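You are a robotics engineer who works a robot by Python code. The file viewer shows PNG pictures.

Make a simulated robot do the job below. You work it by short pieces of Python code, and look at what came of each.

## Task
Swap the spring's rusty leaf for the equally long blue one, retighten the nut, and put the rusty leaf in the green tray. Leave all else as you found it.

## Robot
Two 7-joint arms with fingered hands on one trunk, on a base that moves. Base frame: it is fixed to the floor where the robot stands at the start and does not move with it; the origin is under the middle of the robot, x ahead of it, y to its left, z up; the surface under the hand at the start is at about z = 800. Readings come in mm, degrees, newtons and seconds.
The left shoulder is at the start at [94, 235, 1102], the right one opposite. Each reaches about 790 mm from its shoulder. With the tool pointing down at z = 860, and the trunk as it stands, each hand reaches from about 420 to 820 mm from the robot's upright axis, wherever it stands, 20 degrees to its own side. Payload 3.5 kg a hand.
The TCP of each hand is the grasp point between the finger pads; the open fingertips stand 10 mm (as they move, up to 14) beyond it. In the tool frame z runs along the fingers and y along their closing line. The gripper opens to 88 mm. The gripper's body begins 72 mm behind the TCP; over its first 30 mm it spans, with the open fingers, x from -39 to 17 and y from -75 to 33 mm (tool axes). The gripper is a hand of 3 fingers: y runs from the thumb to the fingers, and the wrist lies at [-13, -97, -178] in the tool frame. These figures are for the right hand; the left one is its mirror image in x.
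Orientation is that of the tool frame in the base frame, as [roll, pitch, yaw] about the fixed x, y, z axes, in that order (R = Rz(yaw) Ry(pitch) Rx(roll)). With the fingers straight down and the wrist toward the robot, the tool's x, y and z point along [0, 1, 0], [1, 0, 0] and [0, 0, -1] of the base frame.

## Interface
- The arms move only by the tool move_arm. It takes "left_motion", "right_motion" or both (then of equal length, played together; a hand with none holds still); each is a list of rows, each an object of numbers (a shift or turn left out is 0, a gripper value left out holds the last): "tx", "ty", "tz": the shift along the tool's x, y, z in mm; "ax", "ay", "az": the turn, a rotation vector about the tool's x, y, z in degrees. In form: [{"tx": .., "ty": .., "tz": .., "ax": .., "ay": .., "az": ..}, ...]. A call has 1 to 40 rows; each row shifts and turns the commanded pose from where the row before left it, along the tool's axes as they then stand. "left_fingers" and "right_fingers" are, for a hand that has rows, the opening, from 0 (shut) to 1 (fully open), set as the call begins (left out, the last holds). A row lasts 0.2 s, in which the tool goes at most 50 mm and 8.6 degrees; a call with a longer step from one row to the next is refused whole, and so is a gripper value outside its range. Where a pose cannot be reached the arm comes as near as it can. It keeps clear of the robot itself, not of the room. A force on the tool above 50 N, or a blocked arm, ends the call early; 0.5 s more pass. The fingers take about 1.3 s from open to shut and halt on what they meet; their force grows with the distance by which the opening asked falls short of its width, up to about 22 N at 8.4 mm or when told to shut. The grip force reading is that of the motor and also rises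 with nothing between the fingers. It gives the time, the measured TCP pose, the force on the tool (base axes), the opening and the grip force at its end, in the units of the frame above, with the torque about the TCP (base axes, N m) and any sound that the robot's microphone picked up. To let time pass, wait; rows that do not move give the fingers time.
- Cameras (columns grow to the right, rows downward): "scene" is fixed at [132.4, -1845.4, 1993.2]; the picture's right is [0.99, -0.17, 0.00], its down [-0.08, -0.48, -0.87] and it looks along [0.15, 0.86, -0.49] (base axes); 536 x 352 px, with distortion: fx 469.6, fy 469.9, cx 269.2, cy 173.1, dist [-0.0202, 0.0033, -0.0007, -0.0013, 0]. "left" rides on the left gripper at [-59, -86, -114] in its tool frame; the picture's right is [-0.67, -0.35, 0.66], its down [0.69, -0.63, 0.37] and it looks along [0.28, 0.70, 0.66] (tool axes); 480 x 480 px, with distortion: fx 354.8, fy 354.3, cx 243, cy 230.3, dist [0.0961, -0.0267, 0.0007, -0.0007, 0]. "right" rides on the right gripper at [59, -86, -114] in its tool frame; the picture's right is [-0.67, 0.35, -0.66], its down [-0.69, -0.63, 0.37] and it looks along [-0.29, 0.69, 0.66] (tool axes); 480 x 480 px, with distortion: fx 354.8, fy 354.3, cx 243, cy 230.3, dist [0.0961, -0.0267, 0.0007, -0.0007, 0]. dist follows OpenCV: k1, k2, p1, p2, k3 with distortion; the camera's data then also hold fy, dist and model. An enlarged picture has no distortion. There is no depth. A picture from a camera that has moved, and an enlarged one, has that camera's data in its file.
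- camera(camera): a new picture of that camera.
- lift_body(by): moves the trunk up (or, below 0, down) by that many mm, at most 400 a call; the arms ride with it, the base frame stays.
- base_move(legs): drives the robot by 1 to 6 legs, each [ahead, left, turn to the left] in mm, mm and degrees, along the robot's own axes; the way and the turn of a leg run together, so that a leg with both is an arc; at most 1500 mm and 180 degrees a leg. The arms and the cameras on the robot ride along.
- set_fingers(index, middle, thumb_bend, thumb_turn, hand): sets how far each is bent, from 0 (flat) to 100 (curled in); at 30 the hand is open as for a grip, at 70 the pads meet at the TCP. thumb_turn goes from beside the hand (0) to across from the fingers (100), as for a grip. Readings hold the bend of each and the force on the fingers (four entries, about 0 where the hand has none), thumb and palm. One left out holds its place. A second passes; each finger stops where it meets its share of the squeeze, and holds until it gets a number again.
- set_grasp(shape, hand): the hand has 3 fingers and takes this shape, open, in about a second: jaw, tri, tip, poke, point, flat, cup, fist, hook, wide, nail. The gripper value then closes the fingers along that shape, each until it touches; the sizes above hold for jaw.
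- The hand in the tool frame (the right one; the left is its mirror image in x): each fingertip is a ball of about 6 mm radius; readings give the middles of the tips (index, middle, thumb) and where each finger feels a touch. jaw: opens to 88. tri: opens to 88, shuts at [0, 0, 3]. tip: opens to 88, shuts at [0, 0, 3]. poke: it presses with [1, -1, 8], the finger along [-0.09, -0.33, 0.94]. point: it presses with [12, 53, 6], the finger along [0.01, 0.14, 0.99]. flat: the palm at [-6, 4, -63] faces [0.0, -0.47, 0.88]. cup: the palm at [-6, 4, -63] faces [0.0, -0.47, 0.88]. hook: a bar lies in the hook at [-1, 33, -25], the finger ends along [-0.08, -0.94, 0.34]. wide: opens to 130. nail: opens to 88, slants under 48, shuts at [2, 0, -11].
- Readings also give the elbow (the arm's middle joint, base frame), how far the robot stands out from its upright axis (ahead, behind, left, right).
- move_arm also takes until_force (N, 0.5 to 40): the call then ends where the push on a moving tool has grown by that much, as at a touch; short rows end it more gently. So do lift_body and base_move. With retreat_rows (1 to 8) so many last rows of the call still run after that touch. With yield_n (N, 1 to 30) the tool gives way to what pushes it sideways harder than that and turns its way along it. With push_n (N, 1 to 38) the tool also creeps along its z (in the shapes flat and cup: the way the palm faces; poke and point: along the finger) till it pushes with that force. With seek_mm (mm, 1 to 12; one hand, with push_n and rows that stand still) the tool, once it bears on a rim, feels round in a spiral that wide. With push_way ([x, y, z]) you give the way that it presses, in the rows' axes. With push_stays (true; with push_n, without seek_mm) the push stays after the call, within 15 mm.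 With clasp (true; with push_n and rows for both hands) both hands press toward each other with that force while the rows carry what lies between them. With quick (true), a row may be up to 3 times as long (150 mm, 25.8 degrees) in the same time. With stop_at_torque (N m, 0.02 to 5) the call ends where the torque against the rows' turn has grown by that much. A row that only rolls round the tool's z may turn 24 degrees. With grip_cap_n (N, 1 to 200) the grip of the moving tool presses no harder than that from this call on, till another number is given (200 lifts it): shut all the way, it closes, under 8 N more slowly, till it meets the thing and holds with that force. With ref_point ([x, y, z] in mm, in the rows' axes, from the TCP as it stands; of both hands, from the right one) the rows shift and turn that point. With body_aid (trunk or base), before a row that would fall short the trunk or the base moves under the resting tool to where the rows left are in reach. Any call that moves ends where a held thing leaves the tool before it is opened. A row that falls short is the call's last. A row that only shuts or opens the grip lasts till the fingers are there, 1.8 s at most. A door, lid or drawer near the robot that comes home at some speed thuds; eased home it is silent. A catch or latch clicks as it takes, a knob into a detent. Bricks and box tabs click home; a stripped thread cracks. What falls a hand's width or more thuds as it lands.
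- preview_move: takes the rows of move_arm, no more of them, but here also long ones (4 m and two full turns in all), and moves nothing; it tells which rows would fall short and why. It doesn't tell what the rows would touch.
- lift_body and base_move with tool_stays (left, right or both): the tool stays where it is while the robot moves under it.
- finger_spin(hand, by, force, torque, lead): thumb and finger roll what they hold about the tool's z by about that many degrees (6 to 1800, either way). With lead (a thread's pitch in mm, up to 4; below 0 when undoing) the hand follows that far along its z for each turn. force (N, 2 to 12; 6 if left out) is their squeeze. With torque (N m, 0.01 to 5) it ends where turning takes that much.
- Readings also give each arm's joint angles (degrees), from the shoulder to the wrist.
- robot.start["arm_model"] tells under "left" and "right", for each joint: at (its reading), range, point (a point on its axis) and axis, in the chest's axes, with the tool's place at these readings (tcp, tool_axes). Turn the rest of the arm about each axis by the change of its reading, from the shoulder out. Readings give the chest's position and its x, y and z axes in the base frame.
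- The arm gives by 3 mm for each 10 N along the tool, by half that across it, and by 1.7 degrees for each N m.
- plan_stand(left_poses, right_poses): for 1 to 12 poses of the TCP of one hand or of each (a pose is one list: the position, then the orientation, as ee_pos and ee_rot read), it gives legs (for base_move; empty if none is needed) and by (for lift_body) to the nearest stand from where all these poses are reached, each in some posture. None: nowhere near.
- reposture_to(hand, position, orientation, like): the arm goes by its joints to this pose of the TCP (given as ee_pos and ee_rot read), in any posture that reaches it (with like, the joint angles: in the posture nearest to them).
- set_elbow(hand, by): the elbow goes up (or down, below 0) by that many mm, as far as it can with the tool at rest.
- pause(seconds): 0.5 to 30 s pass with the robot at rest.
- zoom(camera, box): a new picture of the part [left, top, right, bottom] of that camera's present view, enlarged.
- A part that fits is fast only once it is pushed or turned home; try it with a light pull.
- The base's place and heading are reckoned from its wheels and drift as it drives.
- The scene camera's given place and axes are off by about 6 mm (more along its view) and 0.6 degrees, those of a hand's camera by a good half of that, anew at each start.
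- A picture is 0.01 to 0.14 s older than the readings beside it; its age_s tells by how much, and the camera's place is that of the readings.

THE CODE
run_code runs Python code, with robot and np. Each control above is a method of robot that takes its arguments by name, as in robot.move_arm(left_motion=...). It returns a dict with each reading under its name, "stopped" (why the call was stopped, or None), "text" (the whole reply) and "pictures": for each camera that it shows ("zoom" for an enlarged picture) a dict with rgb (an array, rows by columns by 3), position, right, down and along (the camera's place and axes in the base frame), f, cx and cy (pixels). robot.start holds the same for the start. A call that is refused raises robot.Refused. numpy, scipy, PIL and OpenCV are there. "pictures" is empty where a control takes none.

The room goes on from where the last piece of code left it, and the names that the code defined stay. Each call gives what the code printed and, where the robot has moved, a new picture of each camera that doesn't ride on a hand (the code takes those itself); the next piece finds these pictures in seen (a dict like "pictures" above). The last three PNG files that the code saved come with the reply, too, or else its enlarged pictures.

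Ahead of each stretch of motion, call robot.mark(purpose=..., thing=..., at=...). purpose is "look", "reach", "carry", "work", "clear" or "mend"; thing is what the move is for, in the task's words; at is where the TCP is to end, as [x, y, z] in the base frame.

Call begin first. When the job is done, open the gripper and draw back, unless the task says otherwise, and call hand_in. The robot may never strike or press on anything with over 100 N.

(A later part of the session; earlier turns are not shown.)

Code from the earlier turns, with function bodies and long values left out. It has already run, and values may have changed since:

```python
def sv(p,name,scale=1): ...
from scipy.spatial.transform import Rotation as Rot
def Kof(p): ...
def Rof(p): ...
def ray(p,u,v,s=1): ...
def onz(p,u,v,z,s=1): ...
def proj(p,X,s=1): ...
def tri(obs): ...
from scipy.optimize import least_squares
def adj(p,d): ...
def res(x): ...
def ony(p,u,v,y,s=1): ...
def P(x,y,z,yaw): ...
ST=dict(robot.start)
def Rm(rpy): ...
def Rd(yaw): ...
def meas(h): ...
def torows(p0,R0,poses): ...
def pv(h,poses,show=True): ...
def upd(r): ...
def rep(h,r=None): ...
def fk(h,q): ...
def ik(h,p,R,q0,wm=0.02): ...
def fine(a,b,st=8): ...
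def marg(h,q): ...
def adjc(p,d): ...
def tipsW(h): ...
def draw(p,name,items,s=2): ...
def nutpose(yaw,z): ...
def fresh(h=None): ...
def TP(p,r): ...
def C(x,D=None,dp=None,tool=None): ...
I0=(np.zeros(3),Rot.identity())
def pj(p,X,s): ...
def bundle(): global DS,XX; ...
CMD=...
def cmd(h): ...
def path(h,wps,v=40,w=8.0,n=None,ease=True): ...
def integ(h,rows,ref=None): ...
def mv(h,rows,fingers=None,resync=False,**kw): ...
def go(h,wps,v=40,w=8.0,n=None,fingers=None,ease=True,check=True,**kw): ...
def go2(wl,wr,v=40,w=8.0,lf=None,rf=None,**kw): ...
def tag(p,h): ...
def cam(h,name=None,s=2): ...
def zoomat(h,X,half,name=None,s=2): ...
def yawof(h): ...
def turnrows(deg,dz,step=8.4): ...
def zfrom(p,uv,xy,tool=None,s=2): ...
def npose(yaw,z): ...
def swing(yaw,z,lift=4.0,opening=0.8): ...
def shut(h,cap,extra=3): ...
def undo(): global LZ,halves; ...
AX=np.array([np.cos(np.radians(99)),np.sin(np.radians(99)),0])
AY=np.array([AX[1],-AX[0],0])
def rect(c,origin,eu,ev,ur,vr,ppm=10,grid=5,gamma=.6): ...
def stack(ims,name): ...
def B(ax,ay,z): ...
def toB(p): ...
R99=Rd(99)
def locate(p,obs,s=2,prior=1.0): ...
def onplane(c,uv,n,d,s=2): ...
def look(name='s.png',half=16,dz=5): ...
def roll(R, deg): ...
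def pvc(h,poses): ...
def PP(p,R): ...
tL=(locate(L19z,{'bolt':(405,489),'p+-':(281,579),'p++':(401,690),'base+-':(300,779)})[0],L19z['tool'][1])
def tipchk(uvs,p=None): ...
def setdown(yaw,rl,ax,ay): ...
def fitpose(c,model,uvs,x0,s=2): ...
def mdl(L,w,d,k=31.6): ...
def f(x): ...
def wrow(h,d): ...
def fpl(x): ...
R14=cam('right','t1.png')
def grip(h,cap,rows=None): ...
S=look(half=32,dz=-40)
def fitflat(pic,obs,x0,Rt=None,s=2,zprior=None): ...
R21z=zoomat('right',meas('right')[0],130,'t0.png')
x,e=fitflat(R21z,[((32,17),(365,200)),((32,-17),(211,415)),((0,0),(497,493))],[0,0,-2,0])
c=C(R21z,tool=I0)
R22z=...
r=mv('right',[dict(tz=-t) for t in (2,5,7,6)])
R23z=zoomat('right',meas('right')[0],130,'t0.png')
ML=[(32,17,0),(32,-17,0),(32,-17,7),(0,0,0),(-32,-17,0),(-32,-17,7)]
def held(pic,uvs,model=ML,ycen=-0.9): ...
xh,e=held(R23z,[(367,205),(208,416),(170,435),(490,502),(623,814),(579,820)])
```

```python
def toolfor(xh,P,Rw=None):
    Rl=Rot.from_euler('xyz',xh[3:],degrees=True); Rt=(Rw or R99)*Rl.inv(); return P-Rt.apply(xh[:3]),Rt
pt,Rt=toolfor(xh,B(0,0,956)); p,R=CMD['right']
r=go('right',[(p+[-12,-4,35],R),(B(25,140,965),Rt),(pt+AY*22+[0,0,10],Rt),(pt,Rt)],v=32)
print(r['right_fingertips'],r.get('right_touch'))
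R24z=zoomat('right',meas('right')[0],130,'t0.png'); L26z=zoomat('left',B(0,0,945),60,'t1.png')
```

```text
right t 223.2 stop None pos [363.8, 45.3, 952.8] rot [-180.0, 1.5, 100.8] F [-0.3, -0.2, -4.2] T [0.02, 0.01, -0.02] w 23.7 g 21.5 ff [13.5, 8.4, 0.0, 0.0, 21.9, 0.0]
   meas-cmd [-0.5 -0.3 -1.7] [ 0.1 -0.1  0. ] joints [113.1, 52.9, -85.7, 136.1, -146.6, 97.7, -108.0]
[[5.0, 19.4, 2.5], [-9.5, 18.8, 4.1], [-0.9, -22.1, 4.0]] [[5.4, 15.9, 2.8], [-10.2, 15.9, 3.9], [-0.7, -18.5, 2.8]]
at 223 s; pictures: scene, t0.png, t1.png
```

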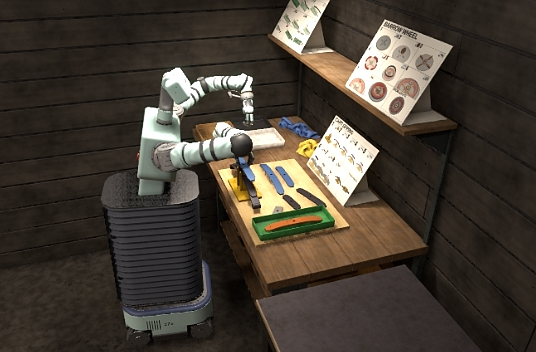

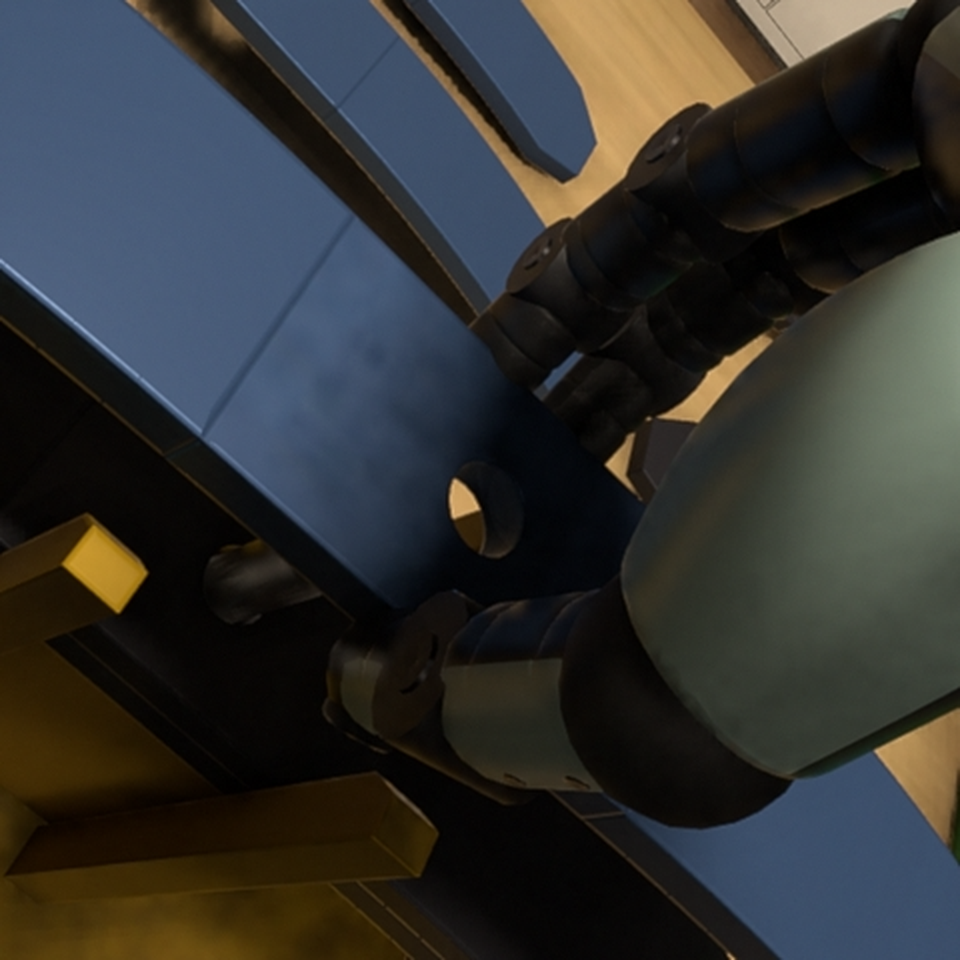

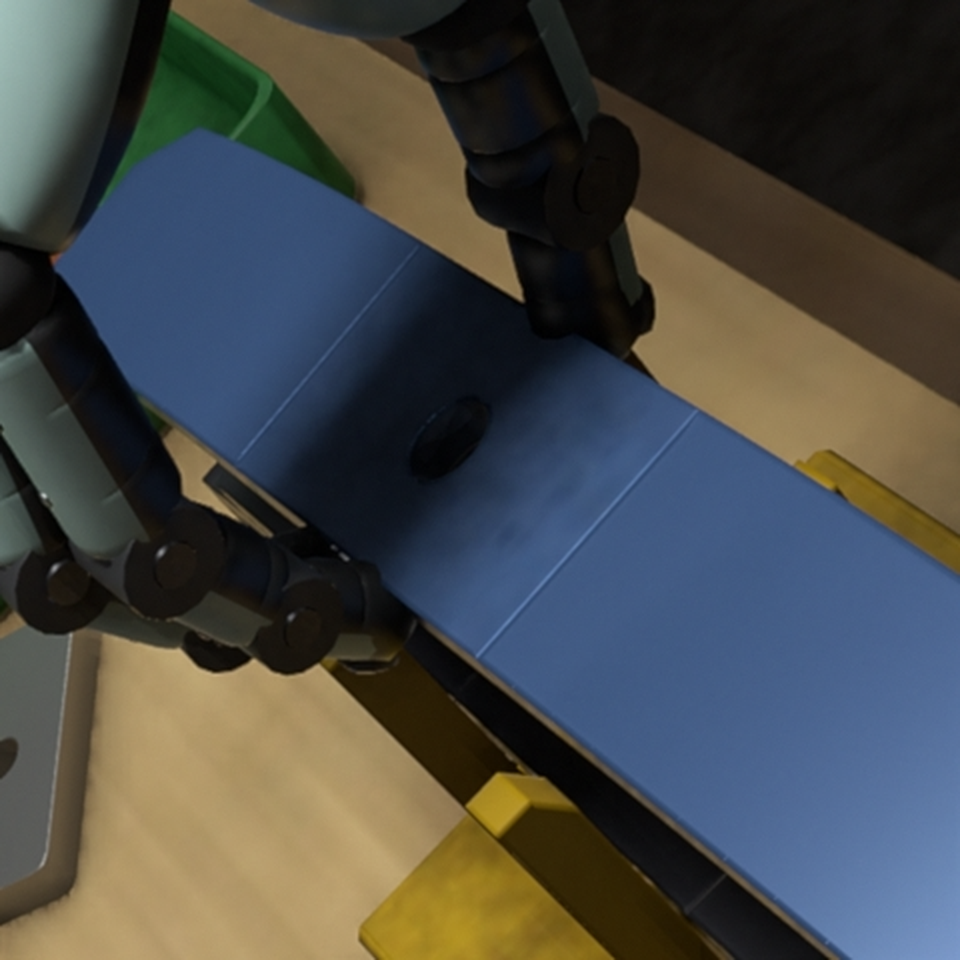

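```python
def lineup(Rz,Robs,Lz,Lobs,pairs,model):
    tr_=(locate(Rz,Robs,prior=0.7)[0],Rz['tool'][1])
    Lz['tool']=tL; tl_=(locate(Lz,Lobs,prior=3)[0],tL[1])
    print('R cam shift',tr_[0]-Rz['tool'][0],'L cam shift',tl_[0]-tL[0],'cmd-vis',CMD['right'][0]-tr_[0])
    cR,cL=C(Rz,tool=tr_),C(Lz,tool=tl_)
    def f(x):
        Rw=R99*Rot.from_euler('xyz',x[3:],degrees=True); r=[]
        for m,(a,b) in zip(model,pairs):
            X=x[:3]+Rw.apply(m)
            if a: r.append(pj(cR,X,2)-a)
            if b: r.append(pj(cL,X,2)-b)
        return np.concatenate(r)
    so=least_squares(f,np.r_[B(0,0,950),0,0,0]); x=so.x
    print('part',toB(x[:3]),x[3:],'res',so.fun)
    return x[:3],R99*Rot.from_euler('xyz',x[3:],degrees=True)
MT=[(0,0,0),(32,17,0),(32,-17,0),(-32,-17,0),(-32,17,0)]
Pl,Rl=lineup(R24z,{'p-+':(104,568),'p--':(400,830)},L26z,{'p++':(497,805)},[((486,510),(450,438)),((354,215),(477,658)),((202,434),(698,409)),((623,813),(418,244)),(None,(237,461))],MT)
```

```text
R cam shift [-1.8  0.4  1.6] L cam shift [-0.5  0.1 -0.2] cmd-vis [ 2.3 -0.1  0. ]
part [ -0.3  -1.7 953.3] [ 0.9 -0.2 -1.6] res [-3.1 -0.3 -3.8 -0.5 -3.5  5.2 -0.7 -4.  -1.  -0.9 -4.5  1.3 -3.  -3.6  1.1 -1.9 -1.9 -0.3]
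at 223 s; pictures: none, as the robot has not moved
```

```python
def retarget(Pl,Rl,Pt,Rt_=None):
    # commanded tool pose that takes the part from (Pl,Rl) to (Pt,R99); uses the vision offset of the present pose
    p,R=CMD['right']; dR=(Rt_ or R99)*Rl.inv()
    return Pt+dR.apply(-R.apply(xh[:3]))+(p+R.apply(xh[:3])-Pl), dR*R
wp=[retarget(Pl,Rl,B(0,0,z)) for z in (948,940,925,906)]
rows=torows(*CMD['right'],[wp[0]]+[(wp[0][0]-[0,0,d],wp[0][1]) for d in (2,4,6,8,11,15,20,25,30,34,37,39,41,42.5)])
r=mv('right',rows,until_force=3)
print(r['right_fingertips'],r.get('right_touch'))
R25z=zoomat('right',meas('right')[0],130,'t0.png'); L27z=zoomat('left',B(40,0,915),110,'t1.png')
```

```text
right t 226.8 stop stopped in row 15 (right hand): the force on the tool changed by as much as was asked; the commanded pose now lies on the row's line, as far along as the tool got pos [366.5, 45.3, 908.8] rot [179.1, 1.4, 98.9] F [0.8, -0.1, -4.3] T [0.01, 0.0, 0.02] w 23.4 g 22.0 ff [13.2, 8.6, 0.0, 0.0, 22.0, 0.0]
   meas-cmd [0. 0. 0.] [0. 0. 0.] joints [109.1, 49.3, -91.6, 135.9, -156.4, 98.1, -101.9]
    ["stopped in row 15 (right hand): the force on the tool changed by as much as was asked; the commanded pose now lies on the row's line, as far along as the tool got"]
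[[5.8, 18.9, 3.5], [-9.7, 18.9, 3.7], [0.4, -22.6, 2.0]] [[5.3, 15.8, 3.1], [-9.3, 16.1, 4.2], [-0.2, -18.9, 3.0]]
at 227 s; pictures: scene, t0.png, t1.png
```

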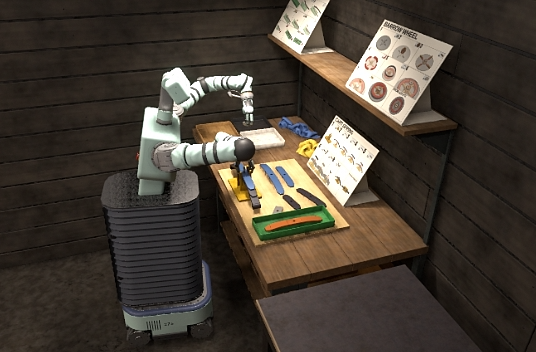

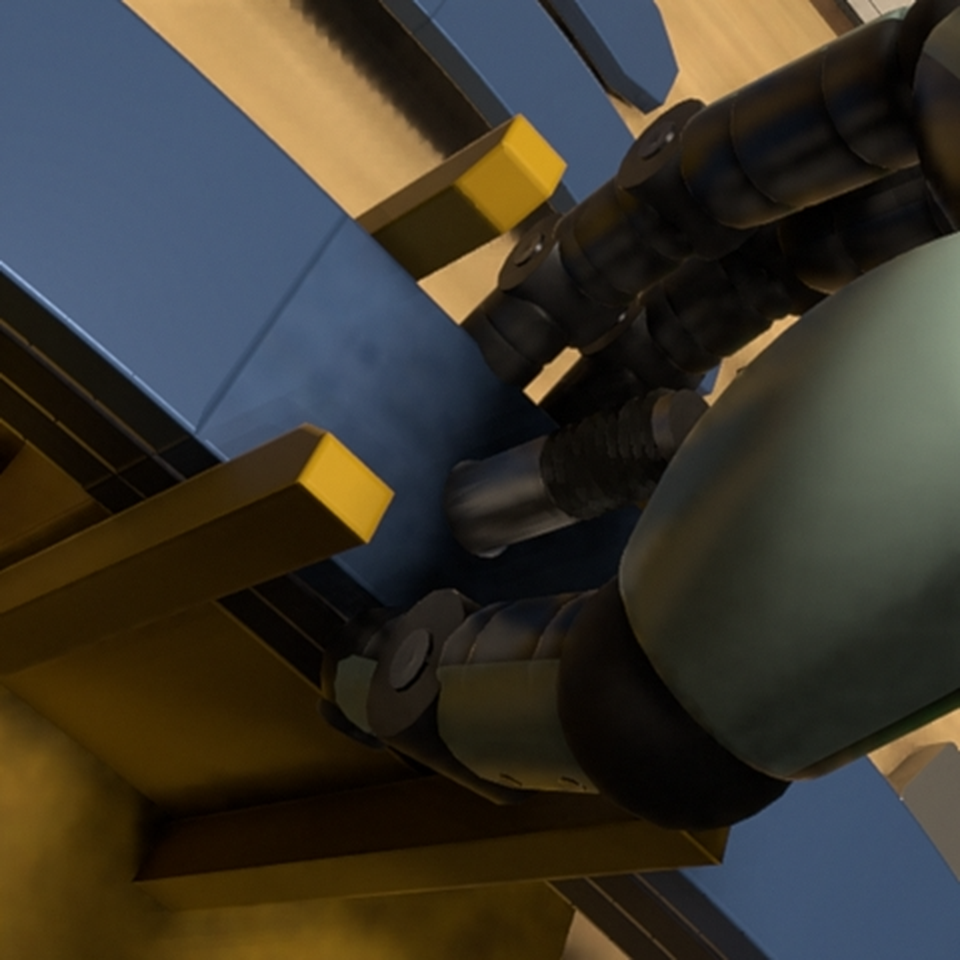

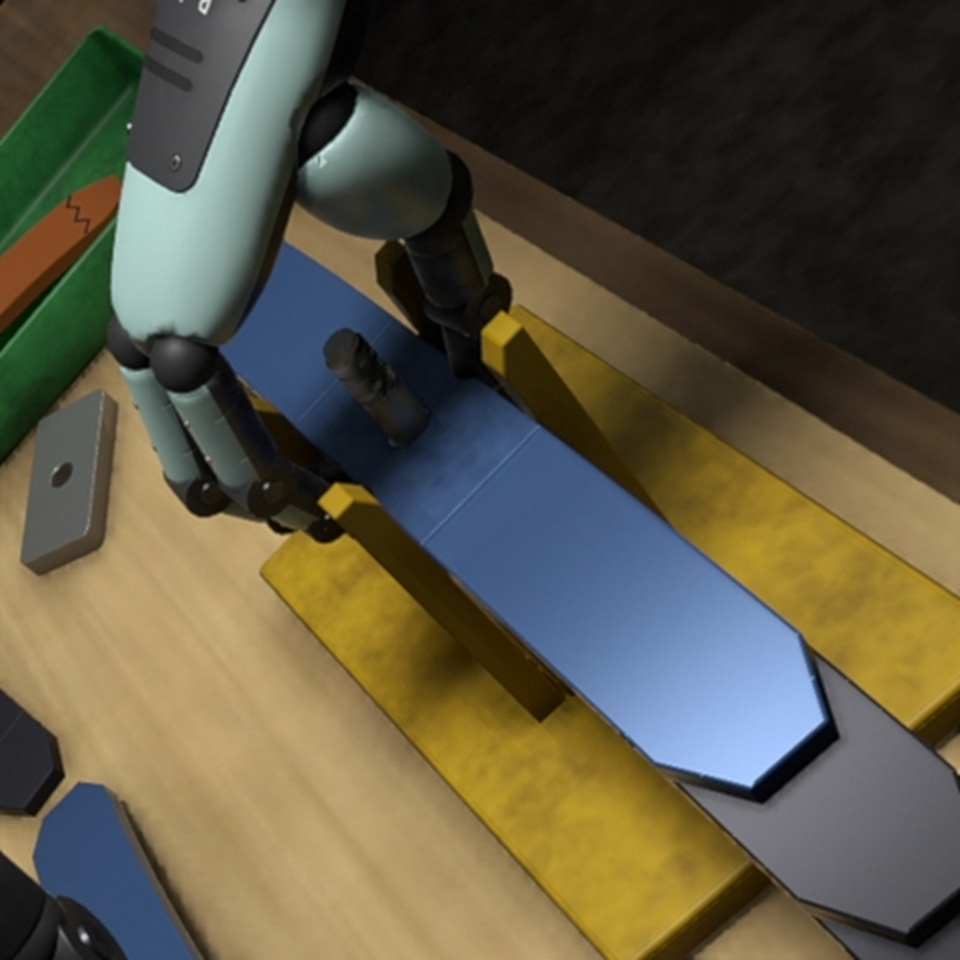

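```python
robot.mark(purpose='clear',thing='blue leaf',at=B(0,0,965).tolist())
r=mv('right',[dict(tz=0.8),{},{}],fingers=0.58)
Rb=zoomat('right',meas('right')[0],130)
h4=onz(C(R14),122,271,825.8,2); h4s=onz(C(S),725,113,825.8,2); print(toB(h4),toB(h4s))
a=onz(C(S),588,31,819.8,2); b=onz(C(S),748,170,825.8,2); a2=onz(C(S),645,96,825.8,2); d=a2-b; yaw4=np.degrees(np.arctan2(d[1],d[0])); print(yaw4)
R4=Rd(yaw4); H4=0.5*(h4+h4s)
p,R=CMD['right']
r=go('right',[(p+[0,0,48],R99)],v=22)
L28z=zoomat('left',B(40,0,905),130,'t1.png')
robot.mark(purpose='reach',thing='lower short leaf',at=H4.tolist())
r=go('right',[(B(-15,25,968),Rd(101)),(B(-120,200,915),Rd(yaw4-5)),(H4+[0,0,32],R4)],v=38)
R26z=zoomat('right',H4,130,'t0.png'); R26=cam('right','t2.png')
```

```text
right t 229.4 stop None pos [366.6, 46.3, 905.9] rot [179.1, 1.4, 99.0] F [0.4, 0.3, -0.2] T [-0.02, -0.03, -0.01] w 51.1 g 0.0 ff [0.0, 0.0, 0.0, 0.1, 0.0, 0.0]
   meas-cmd [ 0.1  1.  -2.1] [-0.   0.   0.1] joints [108.9, 49.0, -91.7, 135.6, -156.5, 97.9, -101.9]
[-167.6  271.   825.8] [-169.6  270.1  825.8]
114.53782641129997
right t 230.6 stop None pos [366.6, 45.8, 955.8] rot [179.7, 0.4, 99.0] F [0.1, -0.2, -0.4] T [-0.03, -0.02, 0.02] w 51.1 g 0.0 ff [0.0, 0.1, 0.1, 0.1, 0.0, 0.0]
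   meas-cmd [ 0.1  0.5 -0.2] [-0.3 -0.4  0. ] joints [113.4, 53.1, -85.8, 135.7, -146.5, 97.4, -106.2]
Traceback (most recent call last):
  File "code84", line 12, in <module>
    r=go('right',[(B(-15,25,968),Rd(101)),(B(-120,200,915),Rd(yaw4-5)),(H4+[0,0,32],R4)],v=38)
  File "code22", line 41, in go
    if 'every row is in reach' not in t: raise RuntimeError(t)
                                         ^^^^^^^^^^^^^^^^^^^^^
RuntimeError: right hand would fall short: row 11 (row 11: joint 7 at its end (1 is at the shoulder); short by 12.0 mm and 1.0 degrees; another posture of the arm reaches the last pose; with body_aid the robot looks for a place from which the rows are in reach)
right fingertips at the last pose, as now bent (base frame): [[683.0, -59.0, 854.0], [689.0, -74.0, 854.0], [627.0, -92.0, 854.0]]
at 231 s; pictures: scene, t1.png
```

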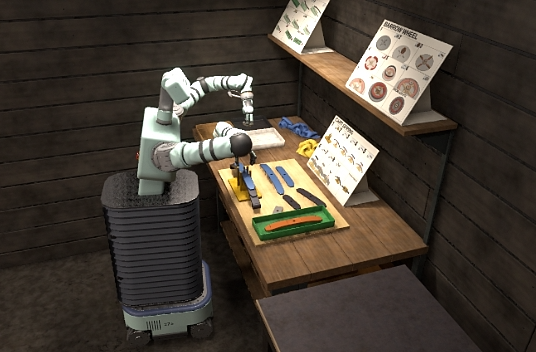

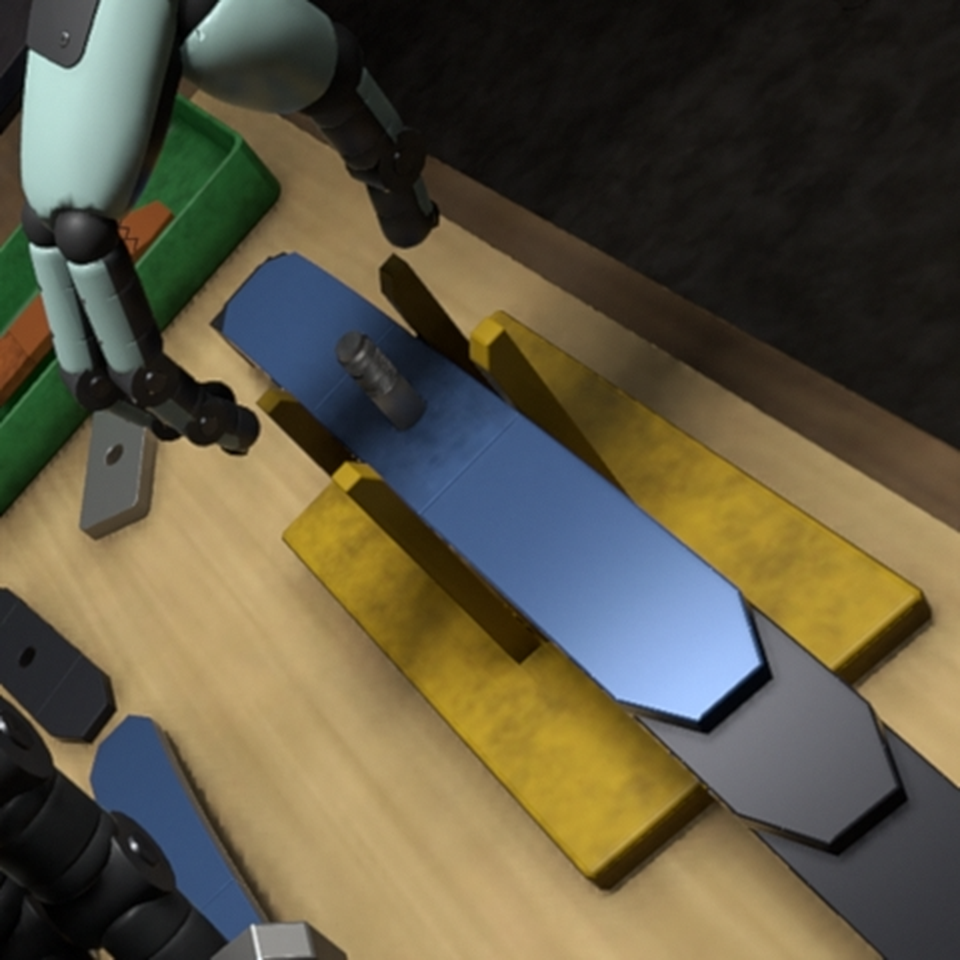

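```python
q0=np.array(ST['right_joint angles'])
for yw in (114.5,110,106):
    q_,e=ik('right',H4,Rd(yw),np.array([89.9,54.8,-85.5,84.2,-133.2,55.7,-140.2]),wm=0.002); print(yw,q_,e,fk('right',q_)[2][3])
    for v in (38,22):
        rows=path('right',[(B(-15,25,968),Rd(101)),(B(-120,200,915),Rd(yw-3)),(H4+[0,0,32],Rd(yw))],v=v)
        ex=torows(H4+[0,0,32],Rd(yw),[(H4+[0,0,16],Rd(yw)),(H4+[0,0,-3],Rd(yw))])
        print('  ',v,robot.preview_move(right_motion=rows+ex)['text'].split('\n')[0][:170])
```

```text
114.5 [  98.    45.3 -104.3   61.9  -90.1   32.8 -172. ] 4.111790368392002 [ 330.4 -244.8 1113.7]
   38 right hand would fall short: row 11 (row 11: joint 7 at its end (1 is at the shoulder); short by 12.0 mm and 0.0 degrees; another posture of the arm reaches the last pose
   22 right hand would fall short: row 17 (row 17: joint 7 at its end (1 is at the shoulder); short by 9.0 mm and 0.0 degrees; another posture of the arm reaches the last pose;
110 [  97.8   44.8 -103.4   61.4  -94.2   35.  -166.6] 0.028566100000573583 [ 331.2 -242.5 1112.2]
   38 every row is in reach
   22 every row is in reach
106 [  99.3   44.4 -106.2   62.5  -98.2   34.9 -157.3] 0.016850847468488393 [ 332.3 -238.8 1118.2]
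   38 every row is in reach
   22 every row is in reach
at 231 s; pictures: scene
```

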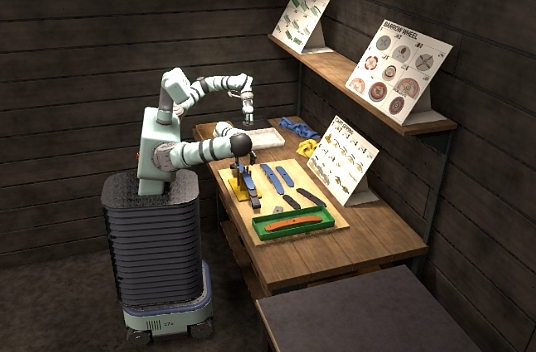

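```python
R4=Rd(109.5)*Rot.from_euler('x',-1.0,degrees=True)
print('thumb/finger heights',R4.apply([[0,-21,2.3],[0,20,3.2]])[:,2])
r=go('right',[(B(-15,25,968),Rd(101)),(B(-120,200,915),Rd(106)),(H4+[0,0,30],R4)],v=38)
R26z=zoomat('right',H4,130,'t0.png'); R26=cam('right','t2.png'); print(r['right_fingertips'])
```

```text
thumb/finger heights [-2.7 -2.9]
right t 233.8 stop None pos [657.3, -78.5, 854.7] rot [179.2, 0.1, 109.6] F [-0.7, -0.2, -0.3] T [0.02, 0.02, -0.01] w 51.1 g 0.0 ff [0.1, 0.1, 0.0, 0.0, 0.0, 0.0]
   meas-cmd [ 0.8  1.4 -1.1] [-0.2  0.2  0.1] joints [90.8, 48.5, -83.2, 66.5, -113.9, 48.6, -167.2]
[[6.8, 31.7, 3.4], [-9.9, 31.3, 2.9], [0.2, -33.6, 2.6]]
at 234 s; pictures: scene, t0.png, t2.png
```

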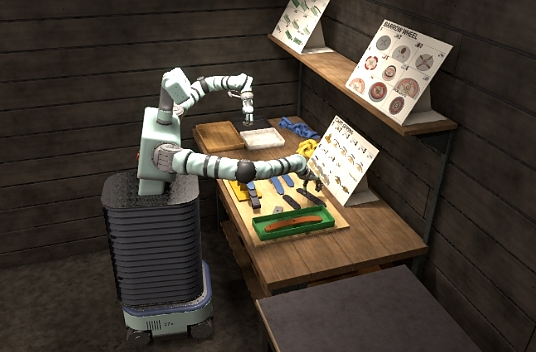

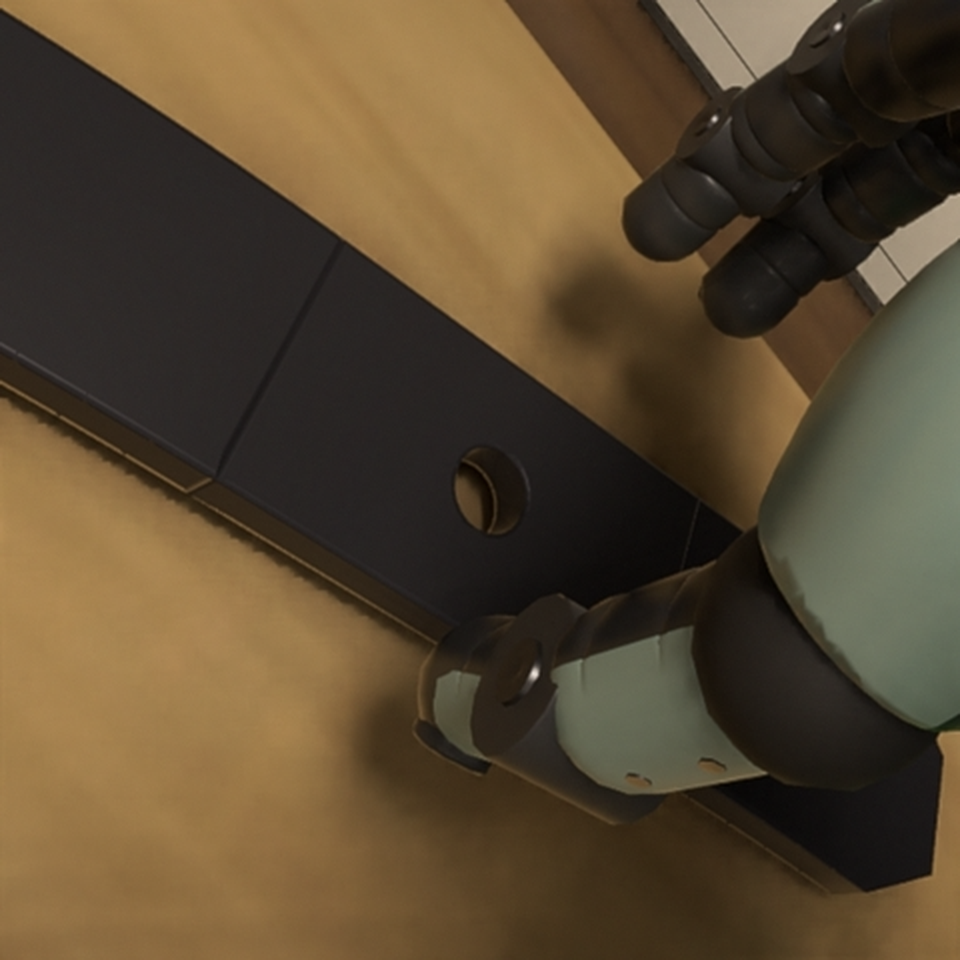

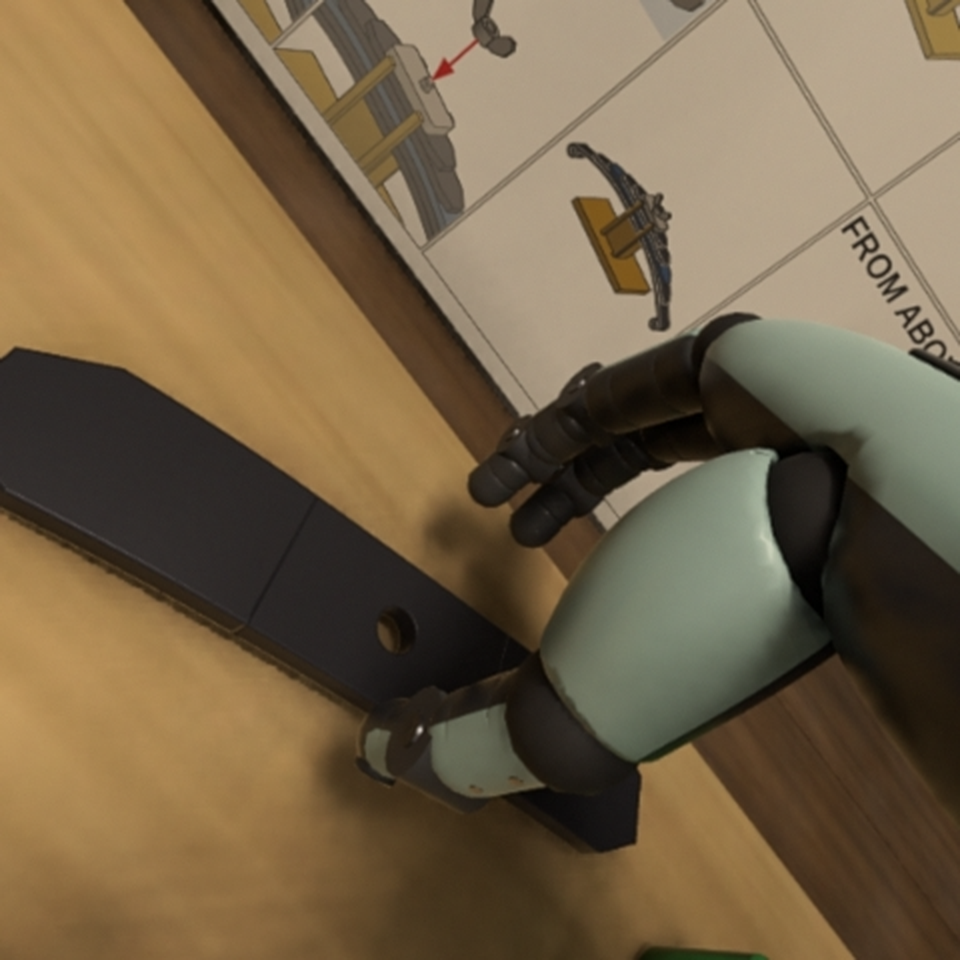

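```python
def fitlevel(pic,obs,x0,s=2):
    # level part; returns its centre in the commanded frame and its heading
    p,R=CMD['right']; c=C(pic,tool=(p,R))
    def f(x):
        Rw=Rd(x[3]); return np.concatenate([pj(c,x[:3]+Rw.apply(np.r_[m,0][:3]),s)-uv for m,uv in obs])
    so=least_squares(f,x0); print('fit',toB(so.x[:3]),so.x[3].round(1),'in tool',R.inv().apply(so.x[:3]-p),so.fun); return so.x[:3],so.x[3]
P4,y4=fitlevel(R26z,[((32,17),(341,241)),((32,-17),(216,479)),((0,0),(492,490)),((-32,17),(698,497)),((32,-17,7),(189,491))],np.r_[H4,115])
for yw in (110,111.5,113):
    Rq=Rd(yw)*Rot.from_euler('x',-1.0,degrees=True)
    rows=path('right',[(P4-Rq.apply([0.2,-0.8,-2.0]),Rq)],v=8); print(yw,robot.preview_move(right_motion=rows)['text'].split('\n')[0])
```

```text
fit [-170.5  270.3  828.4] 117.6 in tool [-1.8 -1.  27.4] [-0.9  1.8  0.5 -1.7 -0.4 -1.3  1.4  0.4 -0.5  1.1]
110 every row is in reach
111.5 every row is in reach
113 every row is in reach
at 234 s; pictures: scene
```

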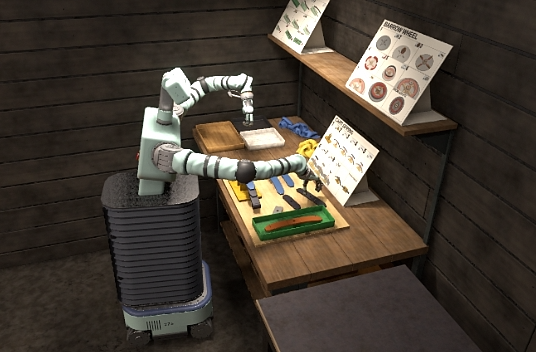

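```python
Rq=Rd(112.5)*Rot.from_euler('x',-1.0,degrees=True)
r=go('right',[(P4-Rq.apply([0.2,-0.8,-2.0]),Rq)],v=8)
R27z=zoomat('right',meas('right')[0],130,'t0.png')
```

```text
right t 235.2 stop None pos [658.1, -78.5, 824.6] rot [179.2, 0.2, 112.5] F [1.4, -0.2, 0.4] T [0.02, 0.01, 0.03] w 51.1 g 0.1 ff [0.0, 0.2, 0.1, 0.0, 0.3, 0.0]
   meas-cmd [ 0.7  3.2 -1.8] [-0.3  0.1 -0. ] joints [91.0, 46.8, -89.0, 63.2, -105.9, 41.4, -170.9]
at 235 s; pictures: scene, t0.png
```

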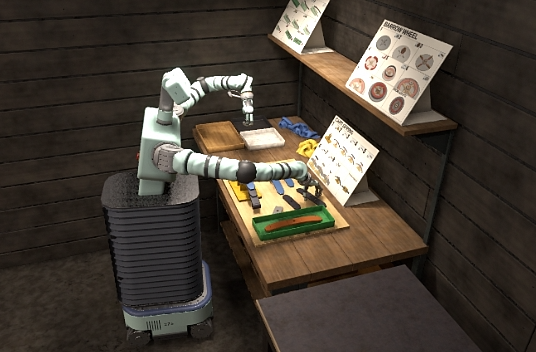

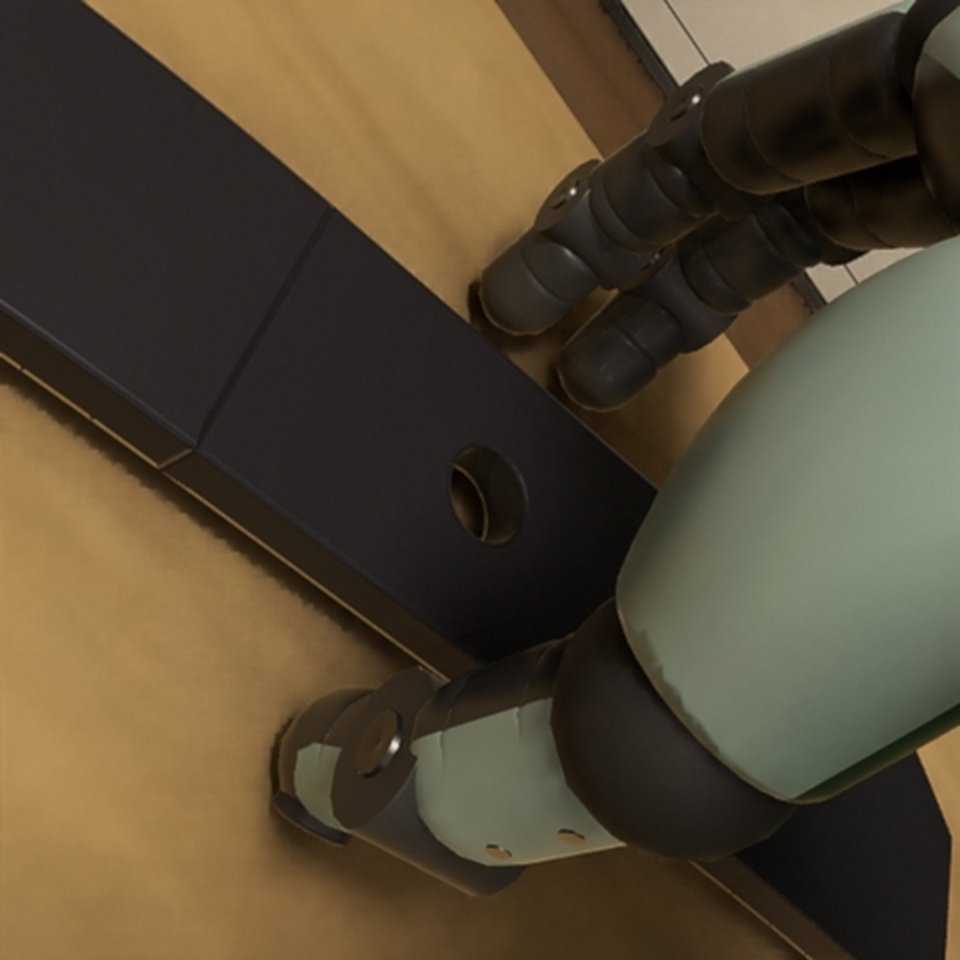

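```python
P4,y4=fitlevel(R27z,[((32,17),(331,208)),((32,-17),(196,448)),((0,0),(489,496)),((32,-17,7),(161,470))],np.r_[H4,115])
p,R=CMD['right']; tl_=R.inv().apply(P4-p)
def gripfull(row):
    r=mv('right',[row],fingers=0.0,grip_cap_n=200)
    for i in range(4):
        if r['right_finger forces'][4]>17: break
        r=upd(robot.pause(seconds=0.5))
    rep('right',r); print(r['right_fingertips'],r.get('right_touch')); return r
r=gripfull(dict(tx=float(tl_[0]-0.2),tz=float(np.clip(tl_[2]+1.7,-1,0))))
R28a=zoomat('right',meas('right')[0],130,'t0.png')
if r['right_finger forces'][4]>15:
    robot.mark(purpose='carry',thing='lower short leaf',at=B(0,0,913).tolist())
    r=mv('right',[wrow('right',[0,0,t]) for t in (2,5,7,6)]); print(r['right_fingertips'],r.get('right_touch'))
    R28z=zoomat('right',meas('right')[0],130,'t1.png')
```

```text
fit [-170.8  269.5  828.8] 117.4 in tool [ 0.1 -1.7 -2.4] [-0.1  1.3  0.3  0.5  1.1 -0.8 -1.1 -1. ]
right t 236.9 stop None pos [658.3, -78.9, 824.8] rot [179.2, 0.2, 112.6] F [0.0, 0.0, 1.3] T [0.03, 0.05, 0.07] w 27.2 g 22.2 ff [12.6, 7.2, 0.0, 0.0, 20.3, 0.0]
   meas-cmd [ 0.9  2.8 -2.3] [-0.3  0.1  0.1] joints [90.9, 46.8, -88.8, 63.0, -105.7, 41.5, -171.3]
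right t 236.9 stop None pos [658.3, -78.9, 824.8] rot [179.2, 0.2, 112.6] F [0.0, 0.0, 1.3] T [0.03, 0.05, 0.07] w 27.2 g 22.2 ff [12.6, 7.2, 0.0, 0.0, 20.3, 0.0]
[[4.9, 19.1, 3.2], [-10.2, 20.1, 2.8], [0.3, -23.6, 1.2]] [[4.2, 16.7, 3.3], [-10.4, 17.6, 2.4], [0.5, -18.2, 3.1]]
right t 238.0 stop None pos [658.4, -80.5, 846.2] rot [179.1, 0.2, 112.4] F [-0.1, 0.3, -3.6] T [0.03, -0.01, 0.0] w 26.4 g 22.0 ff [12.6, 7.1, 0.0, 0.1, 19.6, 0.0]
   meas-cmd [ 1.   1.2 -0.9] [-0.2  0.  -0.1] joints [93.8, 48.4, -90.5, 64.9, -104.1, 42.5, -171.1]
[[4.9, 19.1, 3.2], [-10.2, 20.1, 2.8], [-0.2, -22.9, 3.0]] [[4.1, 16.5, 2.8], [-10.4, 15.5, 3.5], [-0.2, -18.8, 2.6]]
at 238 s; pictures: scene, t0.png, t1.png
```

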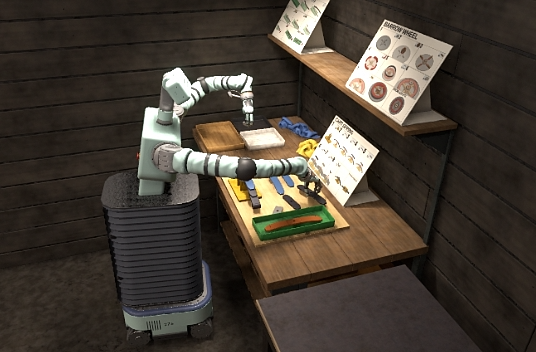

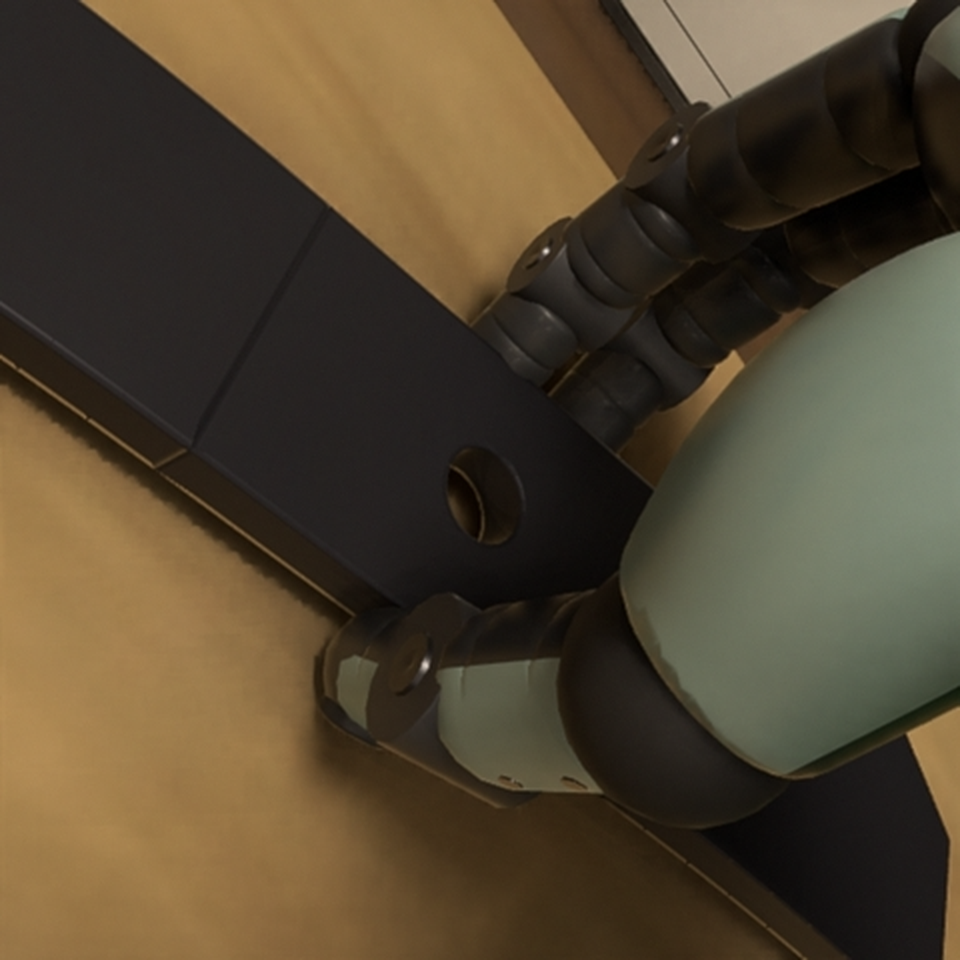

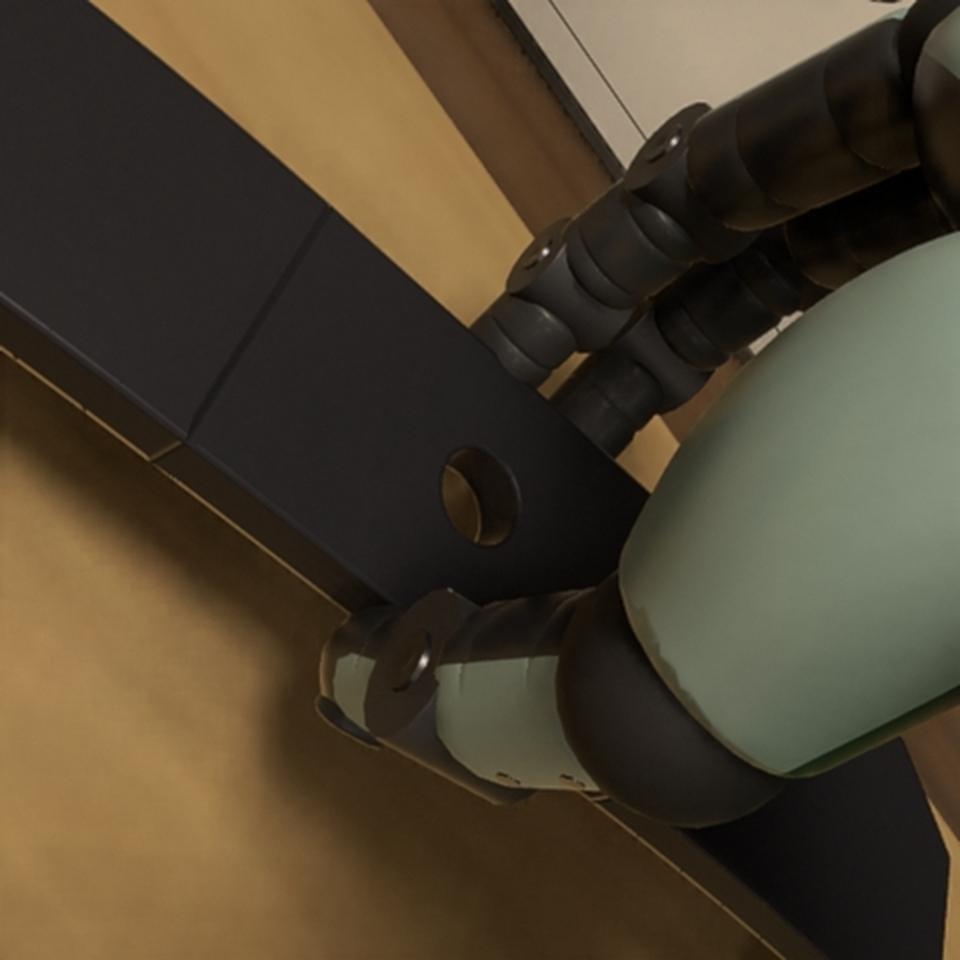

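```python
xh,e=held(R28z,[(330,207),(187,438),(150,459),(481,497),None,(591,801)],ycen=-1.2); print(xh,e)
pt,Rt=toolfor(xh,B(0,0,955)); p,R=CMD['right']
r=go('right',[(p+[-14,8,35],Rd(109)),(B(-80,135,955),Rd(102)),(pt+AY*22-AX*10+[0,0,10],Rt),(pt,Rt)],v=32)
print(r['right_fingertips'],r.get('right_touch'))
R29z=zoomat('right',meas('right')[0],130,'t0.png'); L29z=zoomat('left',B(0,0,945),60,'t1.png')
```

```text
[ 0.5 -2.  -1.5  0.9 -0.  -2.8] [ 0.3  1.6 -0.5 -0.3  0.8 -0.6  0.1  0.1 -0.1 -1.5 -3.1]
right t 241.6 stop None pos [364.9, 44.1, 951.0] rot [179.1, 0.0, 96.6] F [-0.7, -0.5, -3.8] T [-0.01, -0.01, 0.0] w 26.2 g 21.8 ff [12.8, 6.8, 0.0, 0.0, 19.6, 0.0]
   meas-cmd [-0.   0.1 -2.6] [-0.1 -0.   0.4] joints [121.4, 51.9, -95.7, 136.2, -143.9, 90.3, -95.8]
[[4.9, 19.1, 3.2], [-10.2, 20.1, 2.8], [-0.2, -22.9, 3.0]] [[3.6, 16.5, 3.5], [-9.8, 15.6, 3.3], [-0.2, -19.2, 2.7]]
at 242 s; pictures: scene, t0.png, t1.png
```

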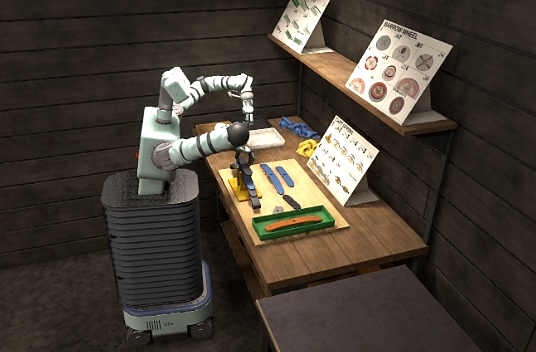

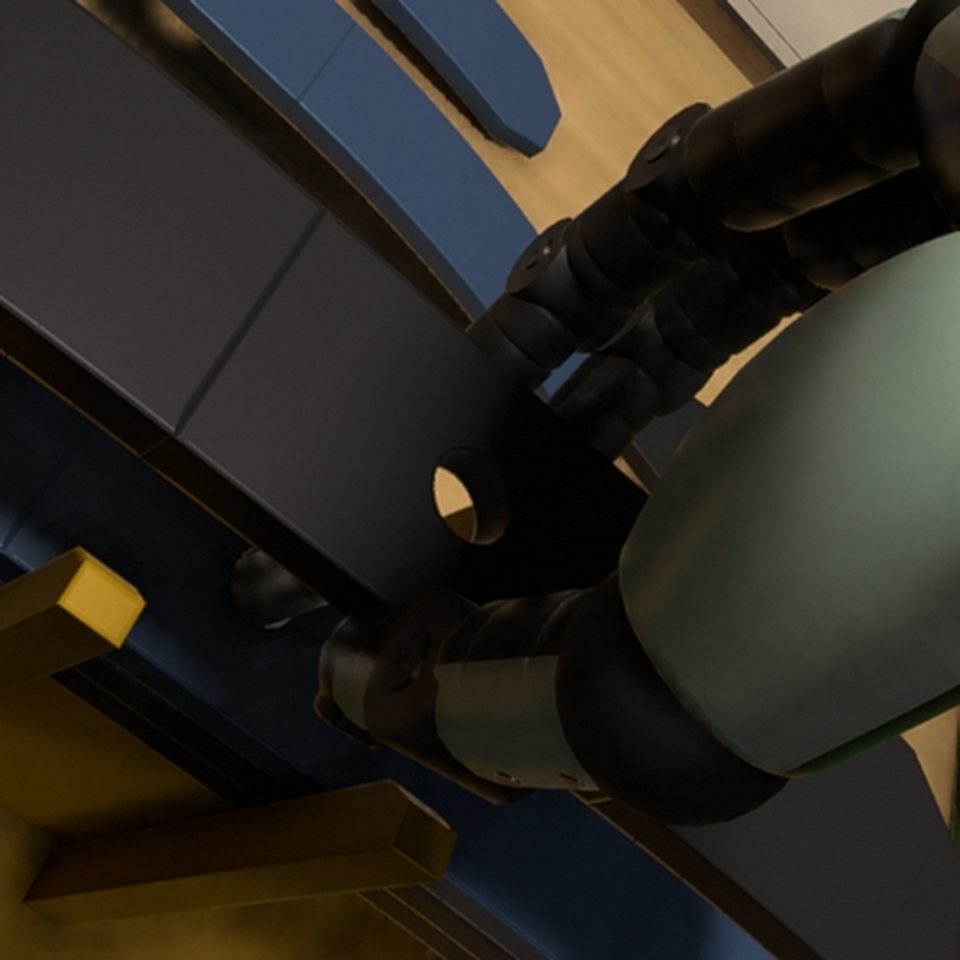

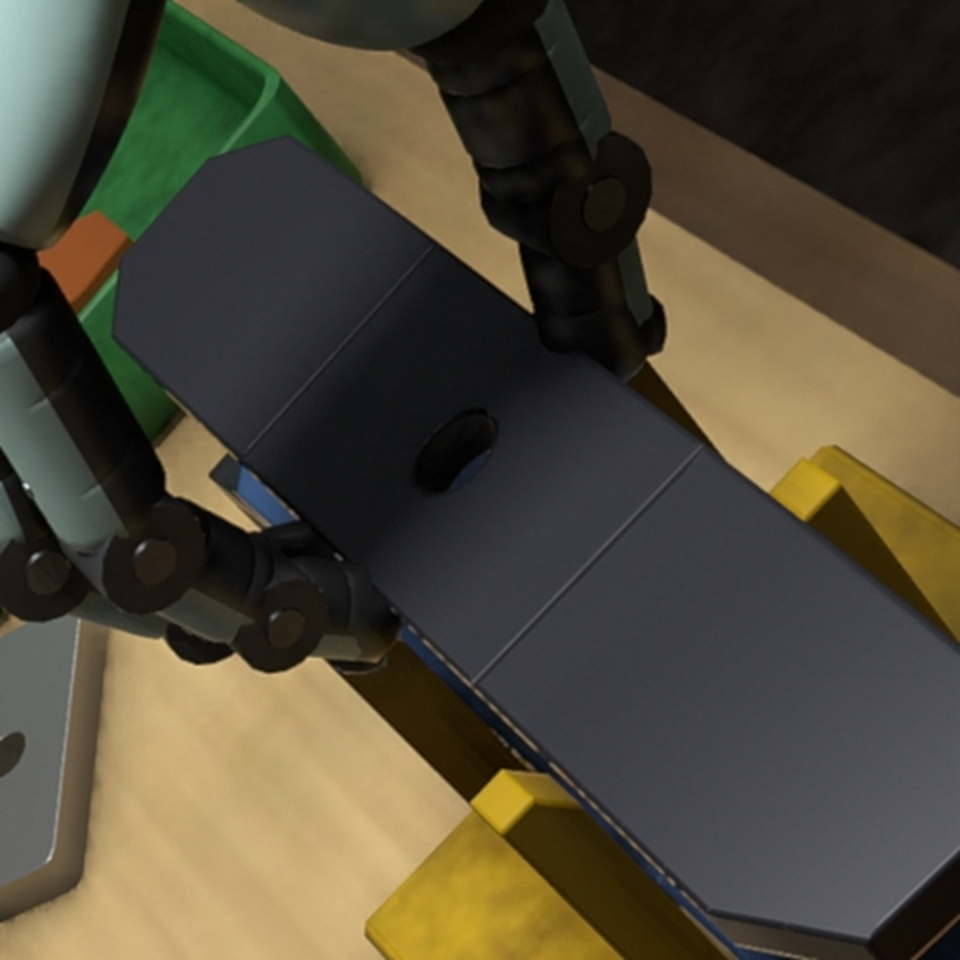

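```python
Pl,Rl=lineup(R29z,{'p-+':(102,603),'p--':(423,842)},L29z,{'p++':(502,801),'p-+':(806,488)},[((471,496),(456,451)),((325,211),(472,685)),((177,433),(704,445)),(None,(435,246)),(None,(244,455))],MT)
```

```text
R cam shift [-0.5  0.9  1. ] L cam shift [-0.5 -0.3 -0.4] cmd-vis [ 0.6 -1.   1.6]
part [  1.3  -0.  952.2] [-0.1 -1.9  1. ] res [ 2.6  0.6 -1.   1.5 -0.2  0.6  3.4 -4.1 -1.5 -1.4 -2.5  2.6  1.4 -1.4 -0.3  1.7]
at 242 s; pictures: none, as the robot has not moved
```

```python
def thread(Pl,Rl,ztop,thick=7,uf=2.5):
    z0=938.7+thick+2.3
    p1,R1=retarget(Pl,Rl,B(0,0,z0)); D=z0-ztop+1.8
    ds=[2,4,6,8]; 
    while ds[-1]+5<D-4: ds.append(ds[-1]+5)
    ds+=[d for d in (D-4,D-2,D) if d>ds[-1]+.5]
    rows=torows(*CMD['right'],[(p1,R1)]+[(p1-[0,0,d],R1) for d in ds])
    r=mv('right',rows,until_force=uf); print(len(rows),r['right_fingertips'],r.get('right_touch')); return r
r=thread(Pl,Rl,914.3)
R30z=zoomat('right',meas('right')[0],130,'t0.png'); L30z=zoomat('left',B(40,0,915),110,'t1.png')
```

```text
right t 244.8 stop stopped in row 12 (right hand): the force on the tool changed by as much as was asked; the commanded pose now lies on the row's line, as far along as the tool got pos [365.6, 43.5, 913.6] rot [179.5, -1.6, 97.4] F [0.1, 0.2, -2.4] T [0.02, -0.02, -0.04] w 26.0 g 21.9 ff [13.3, 7.1, 0.0, 0.0, 19.9, 0.0]
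   meas-cmd [0. 0. 0.] [0. 0. 0.] joints [115.8, 50.8, -98.8, 136.5, -151.4, 87.9, -92.0]
    ["stopped in row 12 (right hand): the force on the tool changed by as much as was asked; the commanded pose now lies on the row's line, as far along as the tool got"]
12 [[4.9, 19.1, 3.2], [-9.4, 19.3, 3.3], [-0.3, -22.1, 2.6]] [[3.9, 15.9, 3.0], [-10.3, 15.5, 2.5], [-0.1, -19.7, 2.8]]
at 245 s; pictures: scene, t0.png, t1.png
```

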